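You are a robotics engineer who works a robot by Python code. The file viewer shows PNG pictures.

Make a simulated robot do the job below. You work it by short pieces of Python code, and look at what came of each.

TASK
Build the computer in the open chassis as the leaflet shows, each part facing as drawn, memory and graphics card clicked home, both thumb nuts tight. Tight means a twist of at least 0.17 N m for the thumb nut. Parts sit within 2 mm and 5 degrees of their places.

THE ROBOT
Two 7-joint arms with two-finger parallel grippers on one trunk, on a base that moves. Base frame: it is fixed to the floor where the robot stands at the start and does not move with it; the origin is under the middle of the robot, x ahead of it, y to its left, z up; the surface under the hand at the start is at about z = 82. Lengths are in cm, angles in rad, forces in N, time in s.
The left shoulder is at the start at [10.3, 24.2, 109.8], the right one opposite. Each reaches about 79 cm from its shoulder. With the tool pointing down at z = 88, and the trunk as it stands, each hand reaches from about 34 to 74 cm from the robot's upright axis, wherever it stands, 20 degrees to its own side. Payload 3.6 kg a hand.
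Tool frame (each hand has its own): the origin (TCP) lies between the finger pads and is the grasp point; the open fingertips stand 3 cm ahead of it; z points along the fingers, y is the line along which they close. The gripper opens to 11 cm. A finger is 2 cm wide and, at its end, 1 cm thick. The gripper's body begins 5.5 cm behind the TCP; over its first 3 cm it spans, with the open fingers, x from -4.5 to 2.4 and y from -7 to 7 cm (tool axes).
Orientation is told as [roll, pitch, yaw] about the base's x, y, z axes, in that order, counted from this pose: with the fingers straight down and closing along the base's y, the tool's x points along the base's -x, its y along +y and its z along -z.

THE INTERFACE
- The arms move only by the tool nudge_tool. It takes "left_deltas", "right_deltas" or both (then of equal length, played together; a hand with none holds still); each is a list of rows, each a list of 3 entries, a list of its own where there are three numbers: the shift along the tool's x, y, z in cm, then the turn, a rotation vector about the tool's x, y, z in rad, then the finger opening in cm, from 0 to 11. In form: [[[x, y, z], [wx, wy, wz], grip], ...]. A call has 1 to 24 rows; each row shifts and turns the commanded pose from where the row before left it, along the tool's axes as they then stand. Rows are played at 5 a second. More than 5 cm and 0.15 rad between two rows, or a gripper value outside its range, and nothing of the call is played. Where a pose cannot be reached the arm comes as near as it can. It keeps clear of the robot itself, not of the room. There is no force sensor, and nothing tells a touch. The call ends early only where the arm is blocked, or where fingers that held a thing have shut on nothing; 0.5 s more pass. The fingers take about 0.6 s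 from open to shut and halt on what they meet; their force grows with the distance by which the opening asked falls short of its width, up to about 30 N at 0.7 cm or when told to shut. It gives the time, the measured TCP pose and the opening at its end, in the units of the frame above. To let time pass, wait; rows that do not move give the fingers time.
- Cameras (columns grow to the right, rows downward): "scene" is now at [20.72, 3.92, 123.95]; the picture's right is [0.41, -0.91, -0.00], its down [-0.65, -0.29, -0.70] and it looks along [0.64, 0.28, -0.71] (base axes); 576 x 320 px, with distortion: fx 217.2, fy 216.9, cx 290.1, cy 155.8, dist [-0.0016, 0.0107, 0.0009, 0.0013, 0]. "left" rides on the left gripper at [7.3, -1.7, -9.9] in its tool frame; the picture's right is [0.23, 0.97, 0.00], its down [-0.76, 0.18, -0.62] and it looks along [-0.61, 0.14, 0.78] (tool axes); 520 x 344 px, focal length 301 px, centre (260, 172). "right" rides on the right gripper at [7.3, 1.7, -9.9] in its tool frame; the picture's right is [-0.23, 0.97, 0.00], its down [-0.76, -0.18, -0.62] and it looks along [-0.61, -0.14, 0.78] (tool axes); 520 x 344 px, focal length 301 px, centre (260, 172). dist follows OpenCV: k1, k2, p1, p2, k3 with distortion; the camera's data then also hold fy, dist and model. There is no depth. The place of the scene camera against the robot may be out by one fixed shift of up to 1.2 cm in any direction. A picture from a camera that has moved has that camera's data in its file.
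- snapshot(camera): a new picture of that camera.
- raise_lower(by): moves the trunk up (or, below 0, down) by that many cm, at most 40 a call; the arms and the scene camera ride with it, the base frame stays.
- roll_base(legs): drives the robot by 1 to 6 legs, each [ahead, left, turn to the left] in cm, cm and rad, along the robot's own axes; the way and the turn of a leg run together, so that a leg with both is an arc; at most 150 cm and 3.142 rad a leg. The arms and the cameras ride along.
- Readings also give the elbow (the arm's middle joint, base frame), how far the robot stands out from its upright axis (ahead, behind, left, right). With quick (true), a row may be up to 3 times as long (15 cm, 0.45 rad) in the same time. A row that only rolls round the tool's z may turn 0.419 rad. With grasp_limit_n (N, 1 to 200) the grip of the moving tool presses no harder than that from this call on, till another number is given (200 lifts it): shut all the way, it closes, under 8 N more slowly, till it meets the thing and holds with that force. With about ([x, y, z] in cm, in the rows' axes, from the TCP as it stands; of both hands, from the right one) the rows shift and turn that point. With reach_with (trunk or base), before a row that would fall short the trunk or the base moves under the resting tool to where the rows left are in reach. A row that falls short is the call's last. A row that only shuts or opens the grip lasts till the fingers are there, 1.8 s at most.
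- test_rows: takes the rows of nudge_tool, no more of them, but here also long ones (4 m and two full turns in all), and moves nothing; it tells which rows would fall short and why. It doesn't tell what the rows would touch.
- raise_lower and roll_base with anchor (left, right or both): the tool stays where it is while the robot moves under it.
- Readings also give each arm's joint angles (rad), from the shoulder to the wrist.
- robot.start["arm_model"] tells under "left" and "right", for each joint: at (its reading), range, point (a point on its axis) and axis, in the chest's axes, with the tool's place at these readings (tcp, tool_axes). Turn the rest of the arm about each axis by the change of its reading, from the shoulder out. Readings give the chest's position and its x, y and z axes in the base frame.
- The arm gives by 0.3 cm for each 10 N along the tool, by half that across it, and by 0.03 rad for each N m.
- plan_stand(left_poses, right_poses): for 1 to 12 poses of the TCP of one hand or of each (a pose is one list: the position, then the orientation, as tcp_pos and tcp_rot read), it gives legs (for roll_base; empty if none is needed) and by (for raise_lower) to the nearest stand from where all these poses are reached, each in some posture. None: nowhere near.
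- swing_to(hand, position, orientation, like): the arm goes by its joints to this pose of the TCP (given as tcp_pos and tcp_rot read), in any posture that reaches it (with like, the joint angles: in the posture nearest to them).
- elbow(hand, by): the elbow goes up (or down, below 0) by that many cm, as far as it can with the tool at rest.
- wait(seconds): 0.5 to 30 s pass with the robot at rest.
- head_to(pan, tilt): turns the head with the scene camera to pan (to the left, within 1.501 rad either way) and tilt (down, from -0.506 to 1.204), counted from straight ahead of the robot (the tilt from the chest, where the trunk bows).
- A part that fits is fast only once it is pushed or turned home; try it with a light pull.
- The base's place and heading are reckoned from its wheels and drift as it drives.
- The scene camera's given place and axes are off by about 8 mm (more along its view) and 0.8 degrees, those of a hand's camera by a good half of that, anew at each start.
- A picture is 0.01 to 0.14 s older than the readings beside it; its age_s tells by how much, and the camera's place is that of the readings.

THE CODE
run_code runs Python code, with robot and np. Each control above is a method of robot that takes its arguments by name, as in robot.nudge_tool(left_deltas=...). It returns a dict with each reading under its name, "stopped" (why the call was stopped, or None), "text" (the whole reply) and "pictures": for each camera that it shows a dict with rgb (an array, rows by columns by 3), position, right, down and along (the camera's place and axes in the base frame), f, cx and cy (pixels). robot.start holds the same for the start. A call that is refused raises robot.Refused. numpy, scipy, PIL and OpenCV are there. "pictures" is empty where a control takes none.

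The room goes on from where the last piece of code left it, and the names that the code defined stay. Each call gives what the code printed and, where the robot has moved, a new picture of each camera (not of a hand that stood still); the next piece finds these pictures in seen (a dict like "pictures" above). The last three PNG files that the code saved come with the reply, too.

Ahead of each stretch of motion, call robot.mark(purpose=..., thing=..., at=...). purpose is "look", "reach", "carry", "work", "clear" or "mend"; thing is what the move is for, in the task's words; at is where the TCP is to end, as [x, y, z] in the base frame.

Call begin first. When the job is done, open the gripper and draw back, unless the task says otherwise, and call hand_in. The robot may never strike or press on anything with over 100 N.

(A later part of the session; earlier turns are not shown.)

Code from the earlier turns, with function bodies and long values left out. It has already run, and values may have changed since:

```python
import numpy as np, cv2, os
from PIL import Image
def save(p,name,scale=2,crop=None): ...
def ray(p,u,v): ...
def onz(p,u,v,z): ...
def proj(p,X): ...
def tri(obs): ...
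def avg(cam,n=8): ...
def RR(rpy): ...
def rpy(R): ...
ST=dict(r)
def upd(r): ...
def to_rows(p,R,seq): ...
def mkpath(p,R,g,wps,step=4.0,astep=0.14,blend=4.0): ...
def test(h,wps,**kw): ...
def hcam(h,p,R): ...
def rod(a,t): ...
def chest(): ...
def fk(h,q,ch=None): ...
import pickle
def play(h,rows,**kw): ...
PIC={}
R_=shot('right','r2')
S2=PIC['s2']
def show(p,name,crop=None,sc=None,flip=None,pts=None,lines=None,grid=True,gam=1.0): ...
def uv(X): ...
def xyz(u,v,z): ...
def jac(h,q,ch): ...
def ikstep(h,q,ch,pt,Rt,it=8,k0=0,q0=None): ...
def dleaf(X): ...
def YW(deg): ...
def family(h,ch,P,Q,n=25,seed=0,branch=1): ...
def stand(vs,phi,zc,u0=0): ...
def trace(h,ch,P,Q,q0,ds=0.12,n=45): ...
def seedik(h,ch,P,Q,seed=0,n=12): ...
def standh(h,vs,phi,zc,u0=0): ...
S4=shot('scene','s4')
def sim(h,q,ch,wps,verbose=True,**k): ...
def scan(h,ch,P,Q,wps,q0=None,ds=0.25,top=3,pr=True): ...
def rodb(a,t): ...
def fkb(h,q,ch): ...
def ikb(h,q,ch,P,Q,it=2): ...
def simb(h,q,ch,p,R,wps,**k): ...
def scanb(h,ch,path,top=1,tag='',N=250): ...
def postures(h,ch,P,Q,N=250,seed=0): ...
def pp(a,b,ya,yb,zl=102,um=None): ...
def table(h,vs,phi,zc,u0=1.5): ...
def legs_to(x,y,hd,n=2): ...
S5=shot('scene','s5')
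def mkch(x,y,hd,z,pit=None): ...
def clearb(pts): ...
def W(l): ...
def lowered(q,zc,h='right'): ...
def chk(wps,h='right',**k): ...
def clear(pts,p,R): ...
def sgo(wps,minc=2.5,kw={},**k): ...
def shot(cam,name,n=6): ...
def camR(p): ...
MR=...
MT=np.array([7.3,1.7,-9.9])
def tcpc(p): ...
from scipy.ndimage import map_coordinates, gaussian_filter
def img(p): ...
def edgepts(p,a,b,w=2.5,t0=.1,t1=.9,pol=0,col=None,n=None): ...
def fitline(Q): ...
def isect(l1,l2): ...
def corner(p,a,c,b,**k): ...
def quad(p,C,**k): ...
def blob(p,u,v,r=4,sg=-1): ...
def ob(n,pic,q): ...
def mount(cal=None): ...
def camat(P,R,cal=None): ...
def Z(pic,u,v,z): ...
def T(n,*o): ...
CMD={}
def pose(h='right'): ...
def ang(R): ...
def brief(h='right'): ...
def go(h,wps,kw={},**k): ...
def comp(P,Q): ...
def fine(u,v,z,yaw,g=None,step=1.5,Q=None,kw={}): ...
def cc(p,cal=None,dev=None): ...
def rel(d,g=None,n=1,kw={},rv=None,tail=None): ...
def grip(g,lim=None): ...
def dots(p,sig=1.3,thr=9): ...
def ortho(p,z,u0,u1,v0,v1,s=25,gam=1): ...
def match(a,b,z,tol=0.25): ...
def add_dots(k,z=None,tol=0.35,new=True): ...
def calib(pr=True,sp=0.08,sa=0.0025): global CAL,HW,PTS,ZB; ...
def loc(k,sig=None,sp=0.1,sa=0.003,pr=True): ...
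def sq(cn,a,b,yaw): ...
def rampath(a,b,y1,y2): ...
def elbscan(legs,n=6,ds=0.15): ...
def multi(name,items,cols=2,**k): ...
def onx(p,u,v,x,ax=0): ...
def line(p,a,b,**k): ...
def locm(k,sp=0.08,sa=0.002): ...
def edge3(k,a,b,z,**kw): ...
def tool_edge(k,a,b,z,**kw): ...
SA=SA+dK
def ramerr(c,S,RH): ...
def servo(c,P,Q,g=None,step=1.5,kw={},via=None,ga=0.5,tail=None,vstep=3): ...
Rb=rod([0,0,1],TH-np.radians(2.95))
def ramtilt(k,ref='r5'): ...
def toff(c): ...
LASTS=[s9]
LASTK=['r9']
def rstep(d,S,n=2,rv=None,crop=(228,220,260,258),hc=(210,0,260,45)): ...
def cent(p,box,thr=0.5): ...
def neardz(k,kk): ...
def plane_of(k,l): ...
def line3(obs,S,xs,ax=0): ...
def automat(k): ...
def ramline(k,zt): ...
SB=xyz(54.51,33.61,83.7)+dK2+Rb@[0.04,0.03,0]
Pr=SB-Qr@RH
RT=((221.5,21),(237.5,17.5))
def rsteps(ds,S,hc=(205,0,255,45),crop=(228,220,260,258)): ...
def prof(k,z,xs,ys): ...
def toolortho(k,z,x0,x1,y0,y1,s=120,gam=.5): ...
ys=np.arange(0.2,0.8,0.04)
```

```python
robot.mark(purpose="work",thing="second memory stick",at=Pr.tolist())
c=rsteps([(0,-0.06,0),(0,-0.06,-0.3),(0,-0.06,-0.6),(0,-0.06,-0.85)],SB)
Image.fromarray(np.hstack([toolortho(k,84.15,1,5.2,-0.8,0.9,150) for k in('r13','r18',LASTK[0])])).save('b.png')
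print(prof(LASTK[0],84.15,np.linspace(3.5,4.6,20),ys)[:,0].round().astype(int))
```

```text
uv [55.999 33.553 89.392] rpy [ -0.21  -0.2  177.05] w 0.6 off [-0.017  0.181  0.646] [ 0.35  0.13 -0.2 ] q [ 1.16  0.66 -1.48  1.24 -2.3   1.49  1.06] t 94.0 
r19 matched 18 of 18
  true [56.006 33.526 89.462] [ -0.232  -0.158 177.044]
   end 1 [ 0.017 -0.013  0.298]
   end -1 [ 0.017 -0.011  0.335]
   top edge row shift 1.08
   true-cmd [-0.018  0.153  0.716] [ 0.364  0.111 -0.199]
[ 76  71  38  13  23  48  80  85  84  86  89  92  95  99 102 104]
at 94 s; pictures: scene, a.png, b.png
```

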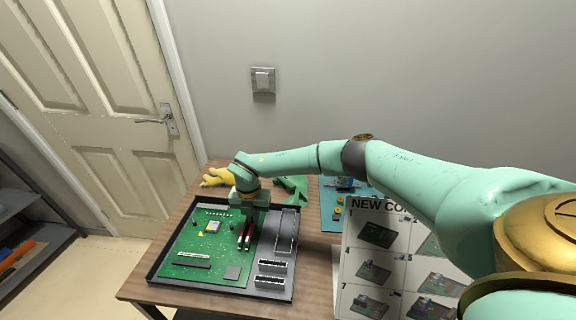

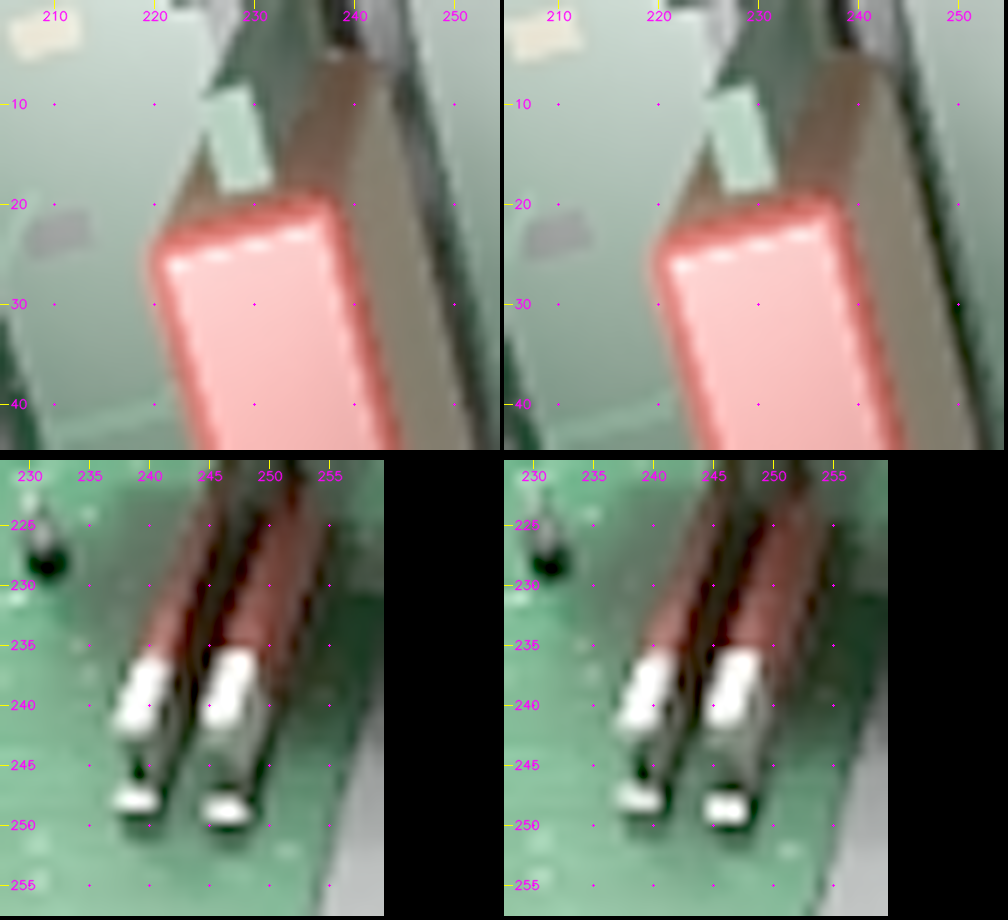

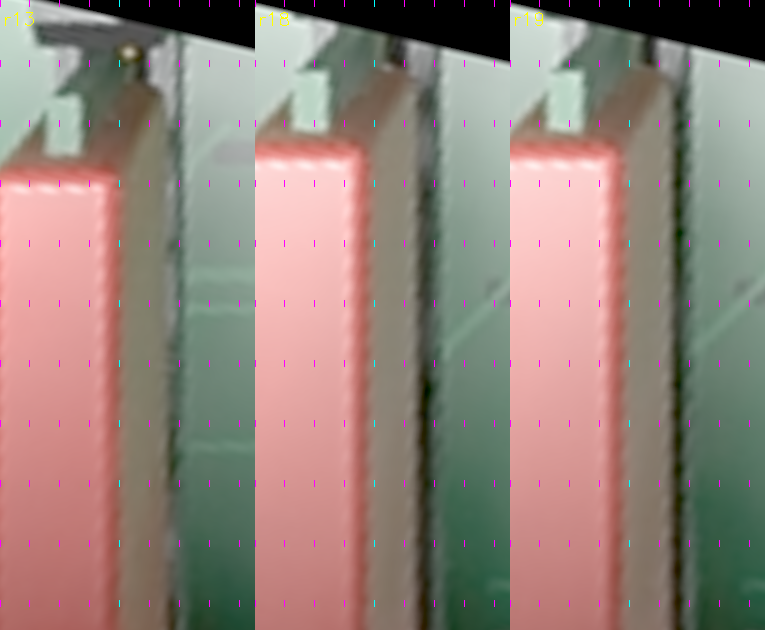

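```python
def cent2(p,box):
    x0,y0,x1,y1=box;im=img(p)[y0:y1,x0:x1].min(-1);w=np.clip((im-110)/(230-110),0,1);Y,X=np.mgrid[y0:y1,x0:x1];return np.array([(w*X).sum(),(w*Y).sum()])/w.sum()
for k in('s9','sr10','sr11','sr12','sr13'):
    s=PIC[k];print(k,cent2(s,(235,232,243,245))-cent2(s,(243,246,251,253)))
for i in range(14,20):
    s=PIC[f'sr{i}'];a=cent2(s,(235,232,243,245));b=cent2(s,(243,232,251,245));q=proj(s,[SA+Rb@[-5.4,0,3.6],SB+Rb@[-5.4,0,3.6]]);print(i,b-a,q[1]-q[0],'dz',((q[1]-q[0])[1]-(b-a)[1])/1.95,a-cent2(s,(243,246,251,253)))
for k in('r14','r16','r17','r18','r19'):
    p=PIC[k];c_=cc(k);ref=proj(c_,[SA+Rb@[6.38,0.3,3.62],SA+Rb@[6.38,-0.3,3.62]]);l1=line(p,*ref,col=(1,-.3,-.3),w=3);l2=line(p,*RT,col=(1,-.3,-.3),w=4)
    f=lambda l,u:(u,-(l[0]*u+l[2])/l[1]);print(k,Rb.T@(onz(c_,*f(l1,ref[:,0].mean()),87.32)-SA),Rb.T@(onz(c_,*f(l2,229),87.32)-SA))
show(cc('r19'),'a.png',(150,0,330,130),gam=.5);
```

```text
s9 [ -7.257 -11.082]
sr10 [ -7.222 -10.922]
sr11 [-7.222 -9.96 ]
sr12 [-7.174 -9.584]
sr13 [-6.619 -9.563]
14 [ 6.886 -0.527] [7.085 0.819] dz 0.6902447802352987 [-6.756 -9.678]
15 [ 6.937 -0.583] [7.09  0.823] dz 0.7209713047797678 [-6.567 -9.689]
16 [ 7.065 -0.242] [7.08  0.815] dz 0.5421765813981548 [-6.848 -9.67 ]
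17 [ 7.16  -0.079] [7.071 0.812] dz 0.4573419564152987 [-7.076 -9.731]
18 [ 7.36  -0.501] [7.101 0.824] dz 0.6792903649683123 [-7.01 -9.64]
19 [ 7.314 -0.492] [7.087 0.817] dz 0.6713083112884259 [-6.726 -9.656]
r14 [6.373 0.002 3.617] [ 6.293 -2.054  3.617]
r16 [ 6.384 -0.002  3.617] [ 6.35  -2.071  3.617]
r17 [ 6.381 -0.001  3.617] [ 6.344 -2.087  3.617]
r18 [6.375 0.002 3.617] [ 6.32  -2.12   3.617]
r19 [6.373 0.003 3.617] [ 6.33  -2.158  3.617]
at 94 s; pictures: a.png
```

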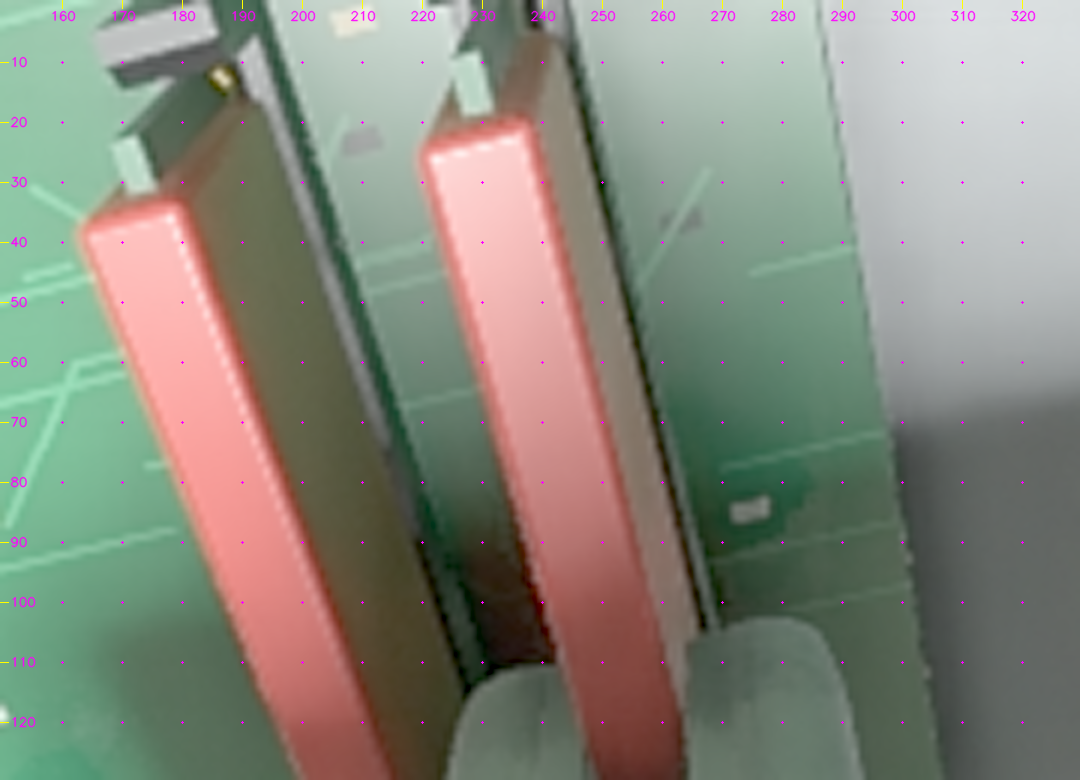

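```python
def dz2():
    s=LASTS[0];a=cent2(s,(235,232,243,245));b=cent2(s,(243,232,251,246));print('   height over first stick',round((0.82-(b-a)[1])/1.95,2),b-a)
c=rsteps([(0,0.04,-0.3),(0,0.04,-0.6),(0,0.04,-0.9)],SB);dz2()
```

```text
uv [56.064 33.578 88.996] rpy [ -0.32   0.35 177.17] w 0.6 off [0.047 0.166 1.15 ] [ 0.43 -0.42 -0.08] q [ 1.15  0.65 -1.48  1.22 -2.3   1.48  1.06] t 95.0 
r20 matched 17 of 17
  true [55.99  33.534 88.959] [ -0.234   0.259 177.137]
   end 1 [ 0.041  0.004 -0.167]
   end -1 [ 0.041 -0.016 -0.227]
   top edge row shift 0.93
   true-cmd [-0.033  0.121  1.113] [ 0.367 -0.305 -0.106]
   height over first stick 0.1 [7.555 0.626]
at 95 s; pictures: scene, right, a.png
```

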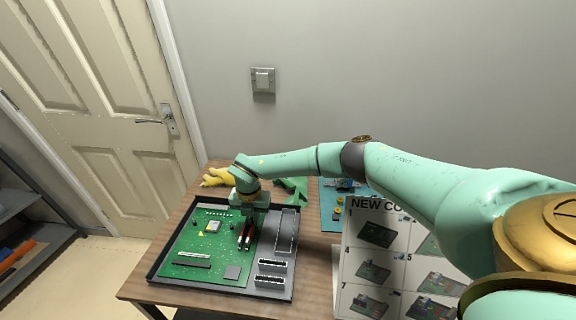

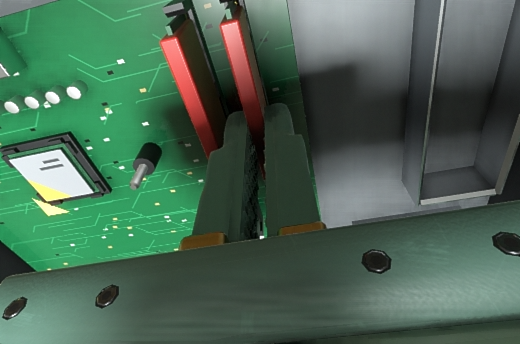

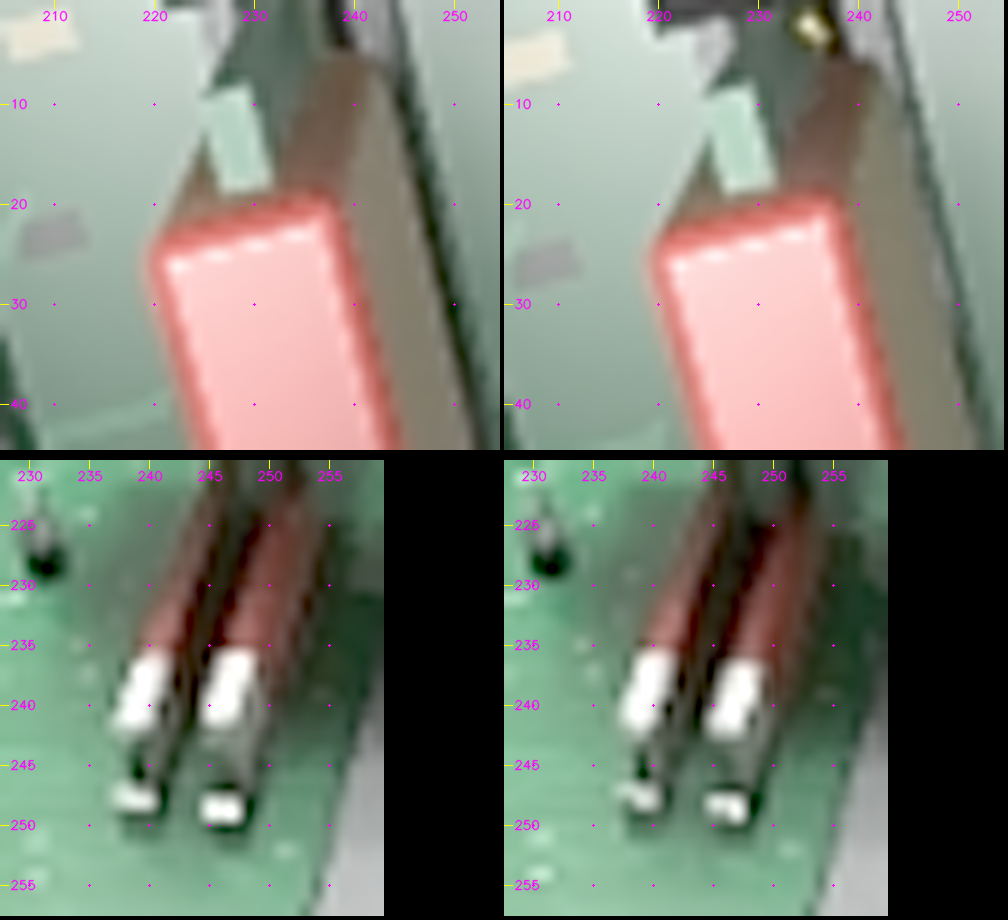

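```python
c=rsteps([(0,0.04,-0.3),(0,0.04,-0.55)],SB);dz2()
c=rsteps([(0,0,0.5),(0,0,1.0),(0,0,1.5),(0,0,2.05)],SB);dz2()
```

```text
uv [55.893 33.471 88.813] rpy [ -0.27  -0.03 177.04] w 0.61 off [-0.126  0.019  1.517] [ 0.4  -0.03 -0.21] q [ 1.15  0.64 -1.48  1.21 -2.3   1.47  1.06] t 95.8 
r21 matched 17 of 17
  true [56.007 33.514 88.759] [ -0.246   0.164 177.088]
   end 1 [ 0.05  -0.019 -0.375]
   end -1 [ 0.05  -0.028 -0.414]
   top edge row shift 3.5
   true-cmd [-0.016  0.061  1.464] [ 0.379 -0.211 -0.155]
   height over first stick -0.1 [7.626 1.017]
uv [55.987 33.575 88.805] rpy [ -0.19   0.   177.15] w 0.6 off [-0.033  0.123 -0.54 ] [ 0.32 -0.07 -0.09] q [ 1.15  0.66 -1.49  1.24 -2.3   1.48  1.07] t 97.0 
r22 matched 19 of 19
  true [56.008 33.51  88.781] [ -0.105   0.086 177.21 ]
   end 1 [ 0.044 -0.026 -0.361]
   end -1 [ 0.044 -0.063 -0.381]
   top edge row shift 3.51
   true-cmd [-0.014  0.057 -0.565] [ 0.238 -0.133 -0.033]
   height over first stick -0.02 [7.728 0.868]
at 97 s; pictures: scene, left, a.png
```

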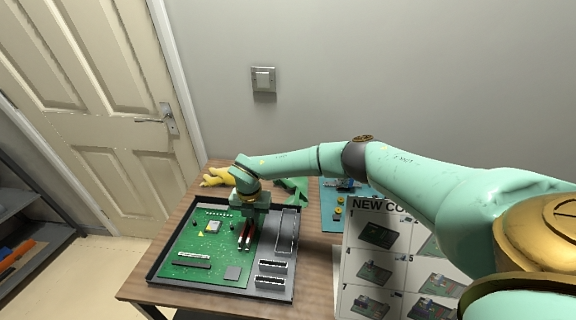

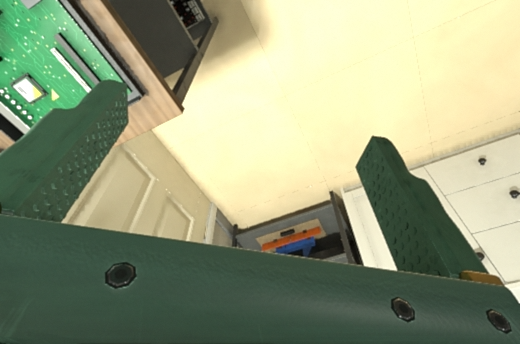

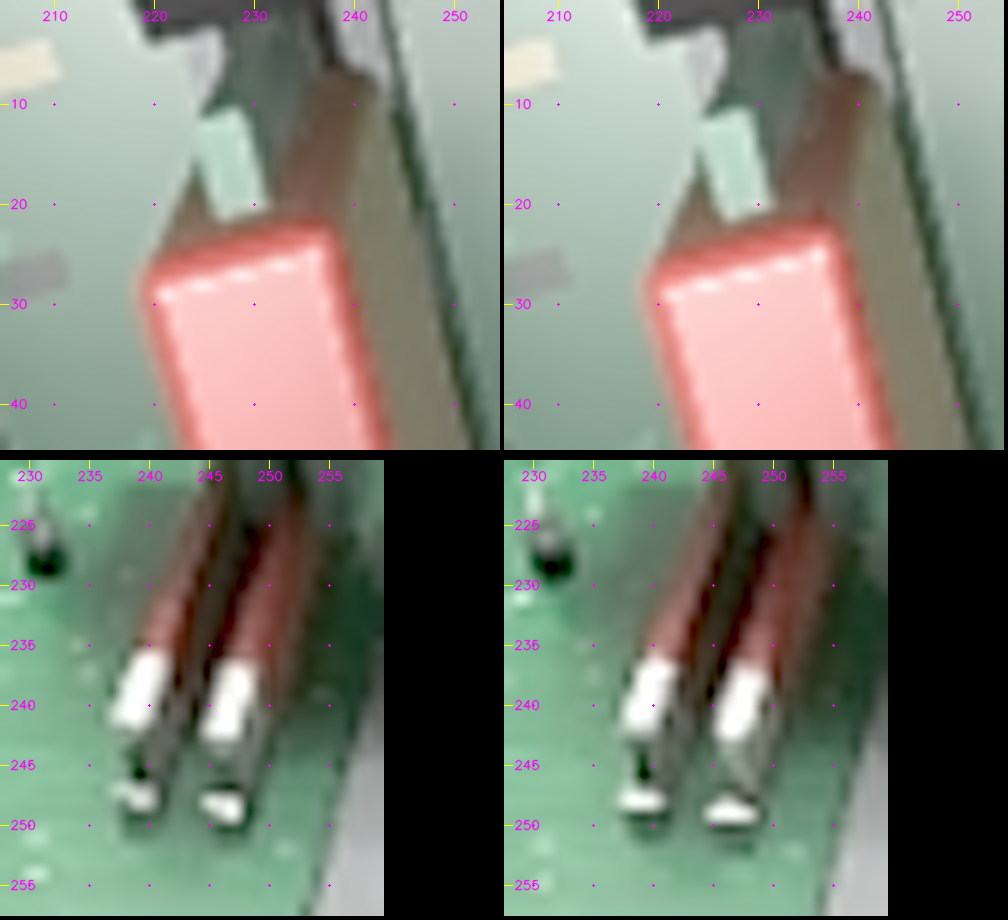

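```python
robot.mark(purpose="clear",thing="second memory stick",at=xyz(58,31,97).tolist())
grip(1.3)
p,R=CMD['right'];sgo([(p+[0,0,3],None,1.3,2),(xyz(58,30.5,97),YW(180),8)],blend=1.5);shot('right','n5');c=loc('n5')
show(c,'a.png',(0,0,520,260),3)
show(cc('m1'),'b.png',(255,145,355,245),gam=.6)
multi('c.png',[('q5',(135,108,180,155),9),('k4',(265,172,310,226),9),('n3',(20,135,65,182),9),('n2',(45,202,90,245),9),('n1',(195,120,240,162),9),('k2',(245,15,290,60),9)],3,gam=.6)
```

```text
uv [56.063 33.405 89.294] rpy [  0.35   0.04 177.3 ] w 1.3 off [ 0.043 -0.047 -0.051] [-0.22 -0.08  0.06] q [ 1.16  0.66 -1.49  1.24 -2.3   1.5   1.06] t 97.7 
rows 3 clear 4.7 lim 0.56 err 0.00 dq 0.09 q [ 1.296  0.826 -1.498  1.435 -2.265  1.632  0.965] elb [ 51.871   2.958 122.463]
uv [57.804 30.35  97.2  ] rpy [  0.12  -0.03 179.61] w 7.96 off [-0.196 -0.15   0.2  ] [-0.12  0.03 -0.39] q [ 1.3   0.83 -1.5   1.45 -2.27  1.64  0.98] t 98.8 
n5 matched 33 of 35
  dev [ 0.027  0.031 -0.077] [-0.004  0.027 -0.002] rms px 0.14
  true [57.823 30.38  97.123] [  0.121  -0.053 179.606]
at 99 s; pictures: scene, right, a.png, b.png, c.png
```

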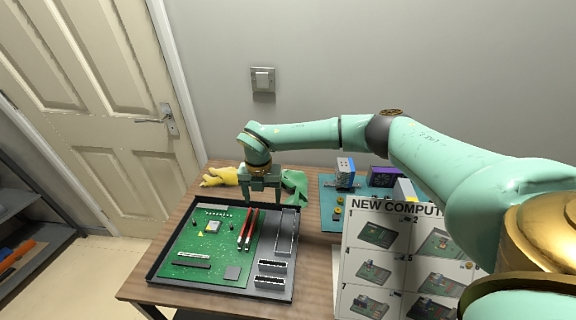

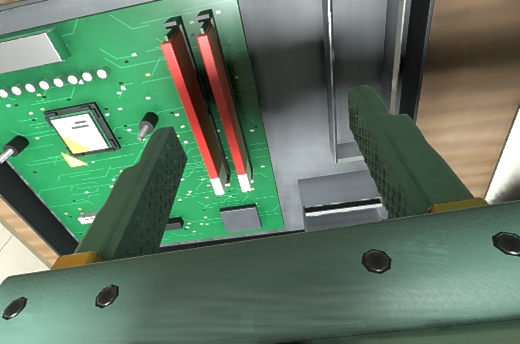

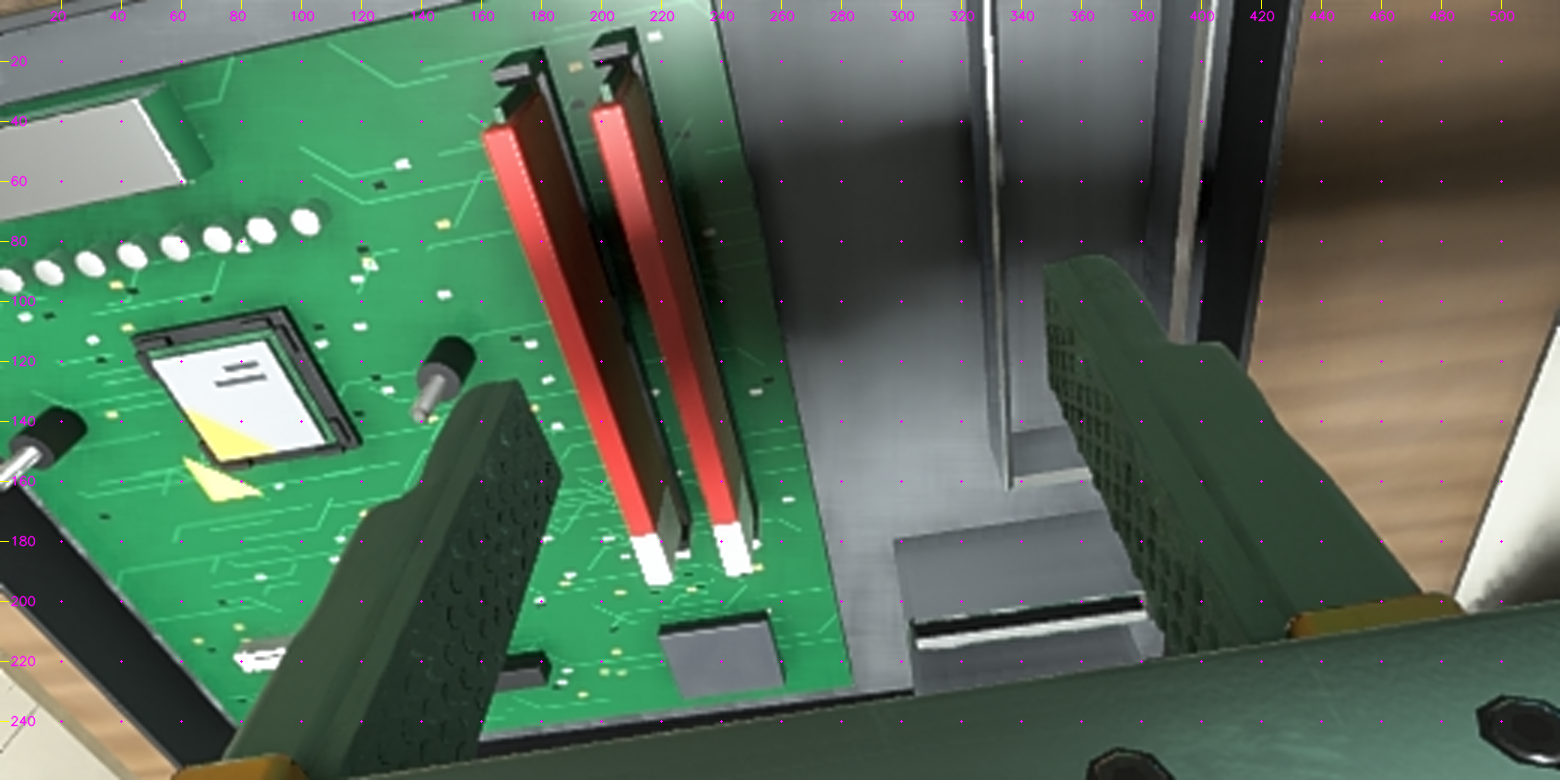

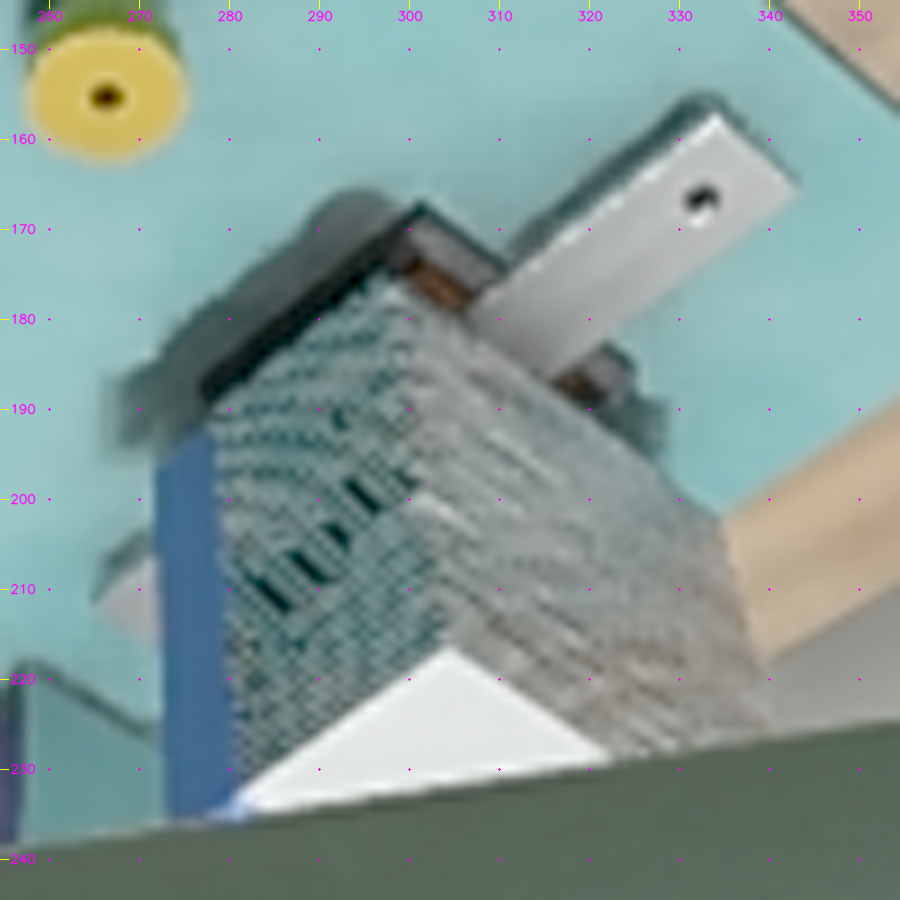

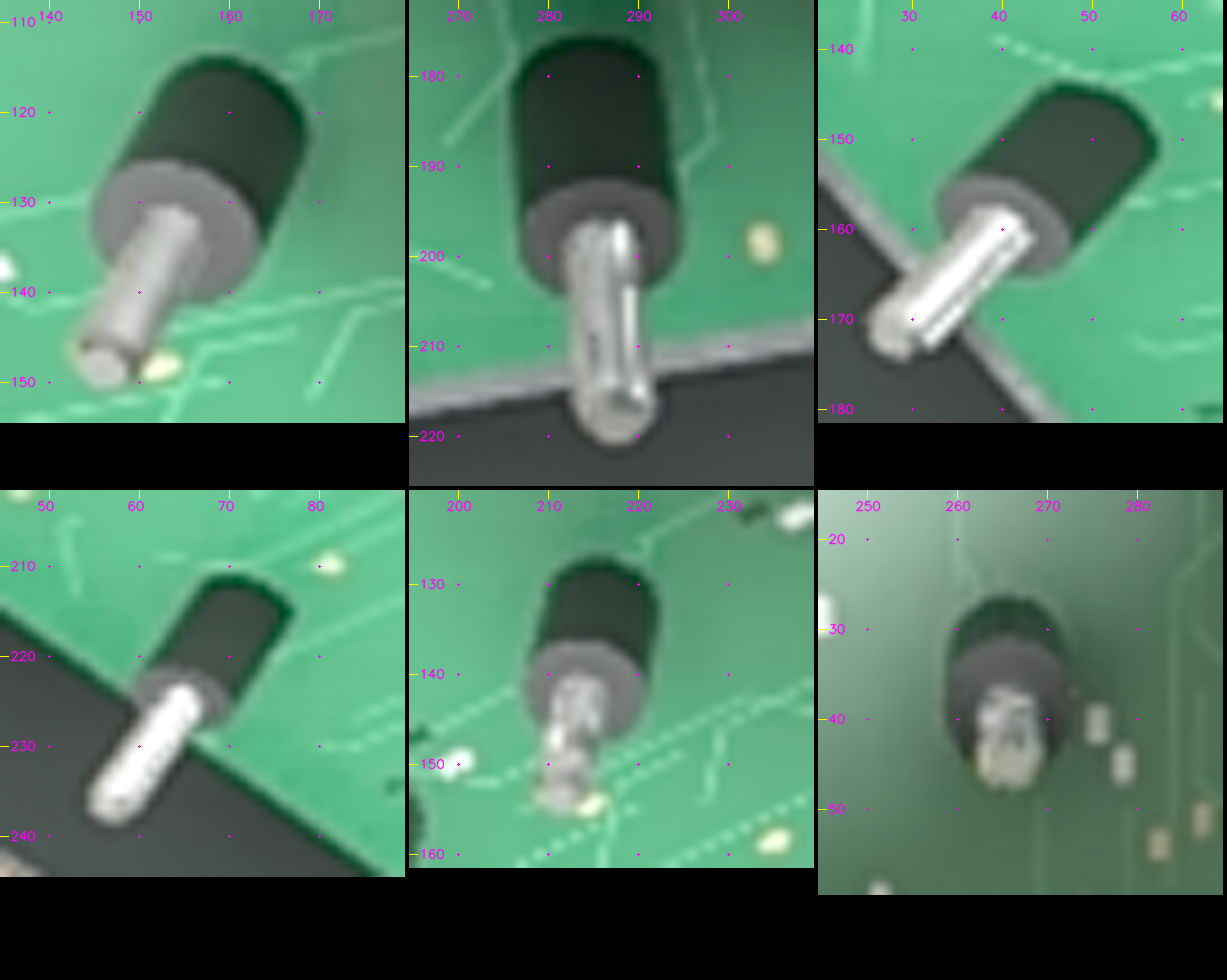

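```python
pR=T('postR',('q5',153.7,133.3),('n1',214,142),('k2',265.7,38.5));tR=T('tipR',('q5',146,148.4),('n1',211.7,153.8),('k2',265.7,45.3))
pL=T('postL',('k4',285.8,198.2),('n3',40,159.7),('n2',64.7,224.7));tL=T('tipL',('k4',287.4,218.8),('n3',28.3,172.5),('n2',56.7,237))
print((pR+pL)/2,np.linalg.norm(pR-pL),np.degrees(np.arctan2(-(pL-pR)[0],(pL-pR)[1])),uv(PTS['holeL']))
for z in(94,94.5,95,95.5):print(z,'NL',Z('m1',304.5,216.5,z),'NJ',Z('m1',281.3,232,z),Z('m2',377,2,z),'NR',Z('m2',372,28,z),'FR',Z('m2',491,31,z),'FJ',Z('m2',504,5,z))
for z in(84,84.3,84.6):print(z,Z('m1',332.5,166.7,z),Z('m2',373.5,41,z))
for z in(87.32,):print([np.round(Rb.T@(onz(cc('n5'),*q,z)-SA),2) for q in((165.3,42),(214.5,178),(219.7,194.3),(201.5,34.7),(241.7,174),(246.5,191))])
q,ch,p,R=lowered(np.array(ST['right_joint angles']),126);print(q)
q=sim('right',q,ch,W([(62,24,104,225),(70,11,106,310),(77.5,3,104,360),(77.5,3,95,360)]))
q=sim('right',q,ch,W([(77.5,3,102,0),(55.2,34.7,103,-3)]))
```

```text
postR [54.866 40.633 85.09 ] [[0.2, -0.0], [-0.0, 0.0], [-0.1, 0.1]]
tipR [54.862 40.634 86.837] [[-0.1, 0.1], [-0.3, -0.1], [0.1, -0.3]]
postL [55.465 53.018 85.095] [[0.1, 0.1], [0.2, -0.1], [-0.1, 0.1]]
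tipL [55.473 52.952 86.852] [[0.1, -0.4], [-0.1, -0.0], [-0.2, 0.1]]
[55.166 46.825 85.093] 12.399016090030628 -2.768589675039775 [77.811  9.579 84.073]
94 NL [73.802  6.237 94.   ] NJ [73.732  2.411 94.   ] [74.037  1.964 94.   ] NR [74.12   0.475 94.   ] FR [81.922  0.542 94.   ] FJ [81.965  2.05  94.   ]
94.5 NL [73.361  6.564 94.5  ] NJ [73.292  2.816 94.5  ] [73.865  2.038 94.5  ] NR [73.945  0.584 94.5  ] FR [81.563  0.649 94.5  ] FJ [81.605  2.122 94.5  ]
95 NL [72.919  6.891 95.   ] NJ [72.852  3.221 95.   ] [73.692  2.112 95.   ] NR [73.77   0.694 95.   ] FR [81.204  0.757 95.   ] FJ [81.245  2.194 95.   ]
95.5 NL [72.478  7.218 95.5  ] NJ [72.413  3.626 95.5  ] [73.519  2.186 95.5  ] NR [73.596  0.803 95.5  ] FR [80.845  0.865 95.5  ] FJ [80.885  2.266 95.5  ]
84 [77.89   9.536 84.   ] [78.071 -2.877 84.   ]
84.3 [77.667  9.646 84.3  ] [77.961 -2.8   84.3  ]
84.6 [77.443  9.757 84.6  ] [77.852 -2.724 84.6  ]
[array([6.4 , 0.07, 3.62]), array([-4.49,  0.07,  3.62]), array([-6.34,  0.13,  3.62]), array([ 6.4 , -2.21,  3.62]), array([-4.48, -2.23,  3.62]), array([-6.38, -2.22,  3.62])]
[ 1.321  0.864 -1.487  1.519 -2.286  1.648  1.01 ]
rows 25 clear 6.8 lim 0.01 err 1.17 dq 0.71 q [ 1.691  1.224 -2.1    0.97  -1.665  1.374 -2.996] elb [ 51.747  -7.973 124.787]
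rows 12 clear 11.2 lim 0.00 err 0.74 dq 0.31 q [ 2.023  0.662 -2.267  1.539 -1.617  1.338 -1.929] elb [ 51.549   8.315 133.329]
at 99 s; pictures: none, as the robot has not moved
```

```python
print('corner',Z('m4',324,168.3,0),Z('m4',343,224,0),Z('m3',332,186,0),Z('m3',343,224,0),'table far',Z('m2',477,31,82.2),Z('m2',380,220,82.2),Z('m1',340,218,82.2),Z('m1',517,113,82.2))
items=[]
for s,k,cr in((S2,'r2',(350,40,470,160)),(S4,'base1',(420,0,540,120)),(S5,'c1',(190,100,310,220))):
    p=pickle.load(open(f'pic_{k}.pkl','rb')) if k!='r2' else R_
    P,Q=tcpc(p);box=[]
    for zz in(0.3,-2.6):
        box.append(np.array([P+Q@(MT+MR@[x,y,zz]) for x,y in((2.2,2.2),(2.2,-2.2),(-2.2,-2.2),(-2.2,2.2),(2.2,2.2))]))
    tip=[np.array([P+Q@[x,sg*5.5,3] for x in(-1,1)]) for sg in(1,-1)]
    items.append(show(s,None,cr,5,lines=box+tip))
Image.fromarray(np.hstack(items)).save('a.png')
print(max((MT+MR@[x,y,z])[0] for x in(2.2,-2.2) for y in(2.2,-2.2) for z in(0,-2.6)))
```

```text
corner [  86.622 -103.812    0.   ] [  94.017 -143.028    0.   ] [  87.448 -111.657    0.   ] [  91.931 -140.481    0.   ] table far [88.976 -2.045 82.2  ] [ 86.969 -30.228  82.2  ] [89.133  2.447 82.2  ] [90.421 31.186 82.2  ]
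11.0522747269441
at 99 s; pictures: a.png
```

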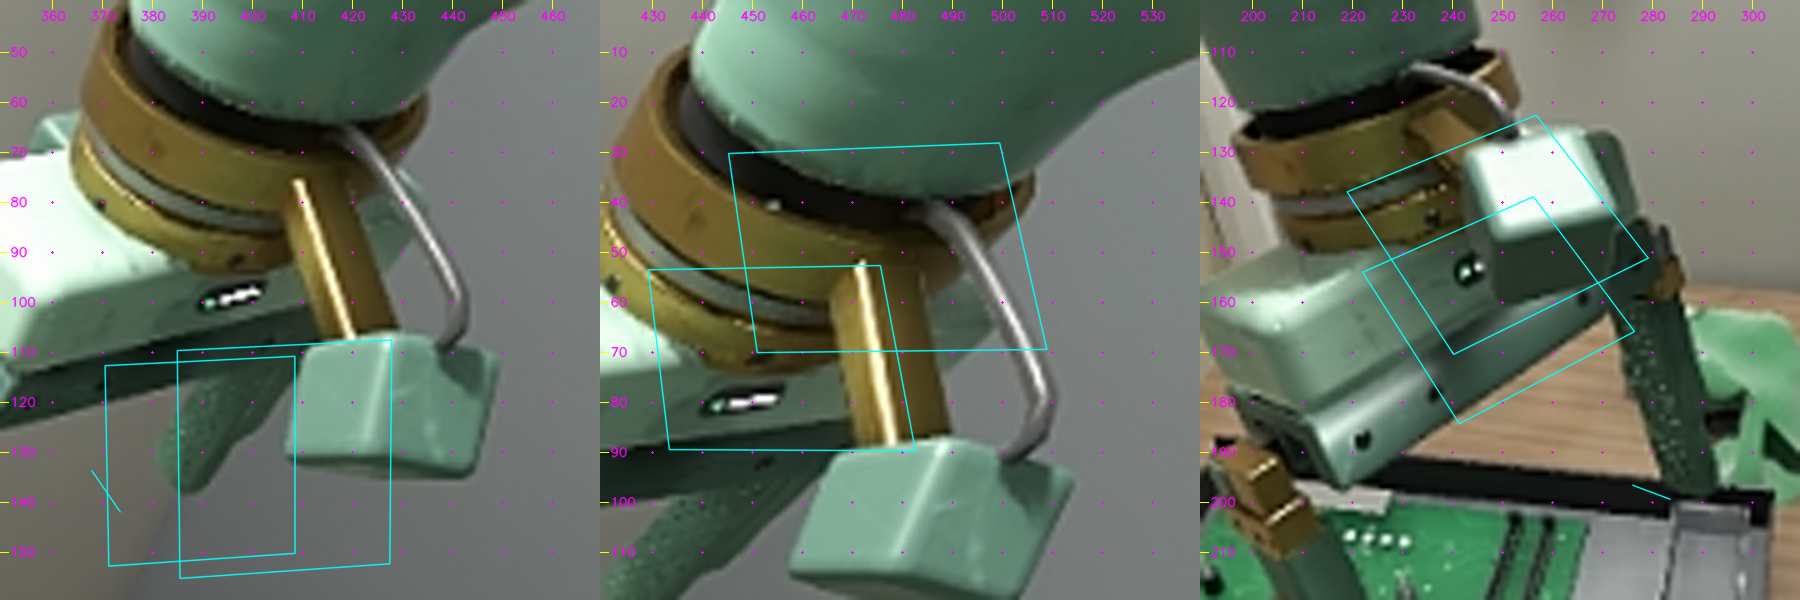

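```python
bx,by,bh=ST['robot x, y, heading']
for du,dv,dh,zc in((1,12,0,126),(1,12,0,128),(1,16,0,128),(1,16,0,126),(1,20,0,128)):
    b=np.array([bx,by,0])+xyz(du,dv,0);ch=mkch(b[0],b[1],bh+dh,zc)
    scanb('right',ch,[(64.1,6.4,86.5,-90),(64.1,6.4,96,-90),(64,28,104,-40),(55.5,53,102,0),(55.5,53,89,0)],1,str((du,dv,dh,zc)))
for zc in(126,128):
    q,ch,p,R=lowered(np.array(ST['right_joint angles']),zc)
    q=sim('right',q,ch,W([(57.8,30.4,97,180)]))
    q=sim('right',q,ch,W([(68,16,102,180),(78,3.2,101,181),(78,3.2,94,181)]))
    q=sim('right',q,ch,W([(78,3.2,100,181),(55.2,32,103,177)]))
```

```text
(1, 12, 0, 126) C5.6 M0.27 E0.0 D0.08 [ 0.73  1.61 -1.39  1.58 -1.78  0.96 -1.04] [ 1.14  0.45 -1.19  1.1  -2.59  1.77 -2.27]
(1, 12, 0, 128) C5.9 M0.56 E0.0 D0.07 [ 1.02  1.55 -1.73  1.51 -1.77  0.93 -1.04] [ 1.23  0.43 -1.47  0.99 -2.31  1.56 -2.19]
(1, 16, 0, 128) C5.8 M0.40 E0.0 D0.07 [ 0.9   1.6  -1.66  1.47 -1.66  0.87 -1.16] [ 1.12  0.57 -1.32  1.21 -2.46  1.65 -2.18]
(1, 16, 0, 126) C5.5 M0.28 E0.0 D0.08 [ 0.84  1.67 -1.56  1.53 -1.67  0.9  -1.16] [ 1.09  0.59 -1.19  1.3  -2.59  1.79 -2.23]
(1, 20, 0, 128) C5.7 M0.31 E0.0 D0.07 [ 0.82  1.64 -1.66  1.41 -1.5   0.81 -1.31] [ 1.01  0.68 -1.2   1.37 -2.56  1.71 -2.2 ]
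rows 1 clear 7.3 lim 0.60 err 0.00 dq 0.08 q [ 1.392  0.888 -1.491  1.542 -2.267  1.729  0.963] elb [ 52.724   2.224 120.27 ]
rows 11 clear 7.7 lim 0.62 err 0.00 dq 0.16 q [ 1.3    1.16  -1.493  0.796 -1.944  1.536 -0.013] elb [ 51.797  -6.365 120.737]
rows 11 clear 9.2 lim 0.59 err 0.00 dq 0.16 q [ 1.508  0.871 -1.477  1.636 -2.274  1.889  1.044] elb [ 53.035   3.144 122.745]
rows 1 clear 7.8 lim 0.60 err 0.00 dq 0.04 q [ 1.34   0.857 -1.496  1.482 -2.264  1.68   0.96 ] elb [ 52.06    2.542 121.375]
rows 11 clear 8.3 lim 0.62 err 0.00 dq 0.17 q [ 1.239  1.089 -1.476  0.68  -1.917  1.5   -0.05 ] elb [ 51.54  -4.93 121.47]
rows 11 clear 10.2 lim 0.59 err 0.00 dq 0.18 q [ 1.454  0.848 -1.486  1.591 -2.275  1.837  1.048] elb [ 52.444   3.247 123.887]
at 99 s; pictures: none, as the robot has not moved
```

```python
robot.mark(purpose="reach",thing="cooler",at=xyz(78,3.2,93.3).tolist())
r=upd(robot.raise_lower(by=-2.5,anchor='right'));CMD['right']=pose('right');brief()
sgo(W([(68,16,102,180,8),(77,5.5,103,181,8.5)]));shot('right','co1')
sgo(W([(78.2,3.2,99,181,8)]));shot('right','co2')
show(cc('co1'),'a.png',(0,0,520,260),3,pts=list(PTS.values()));show(cc('co2'),'b.png',(0,0,520,260),3,pts=list(PTS.values()));
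```

```text
uv [57.85  30.393 97.006] rpy [  0.15   0.   179.48] w 7.96 off [0. 0. 0.] [0. 0. 0.] q [ 1.37  0.86 -1.52  1.51 -2.26  1.69  0.98] t 99.9 
rows 9 clear 9.1 lim 0.63 err 0.00 dq 0.15 q [ 1.499  1.223 -1.541  0.994 -2.089  1.742  0.048] elb [ 51.78   -8.28  125.469]
uv [ 77.015   5.741 103.29 ] rpy [  -0.04    0.09 -178.8 ] w 8.4 off [0.015 0.241 0.29 ] [ 0.04 -0.09  0.2 ] q [ 1.49  1.22 -1.51  1.   -2.11  1.76  0.04] t 102.2 
rows 2 clear 10.5 lim 0.80 err 0.00 dq 0.08 q [ 1.375  1.185 -1.496  0.845 -2.018  1.635 -0.023] elb [ 51.859  -7.37  123.694]
uv [78.438  3.365 99.121] rpy [  -0.17   -0.05 -178.8 ] w 7.99 off [0.238 0.165 0.121] [0.17 0.05 0.2 ] q [ 1.38  1.18 -1.49  0.84 -2.02  1.64 -0.03] t 103.3
at 103 s; pictures: scene, right, left, a.png, b.png
```

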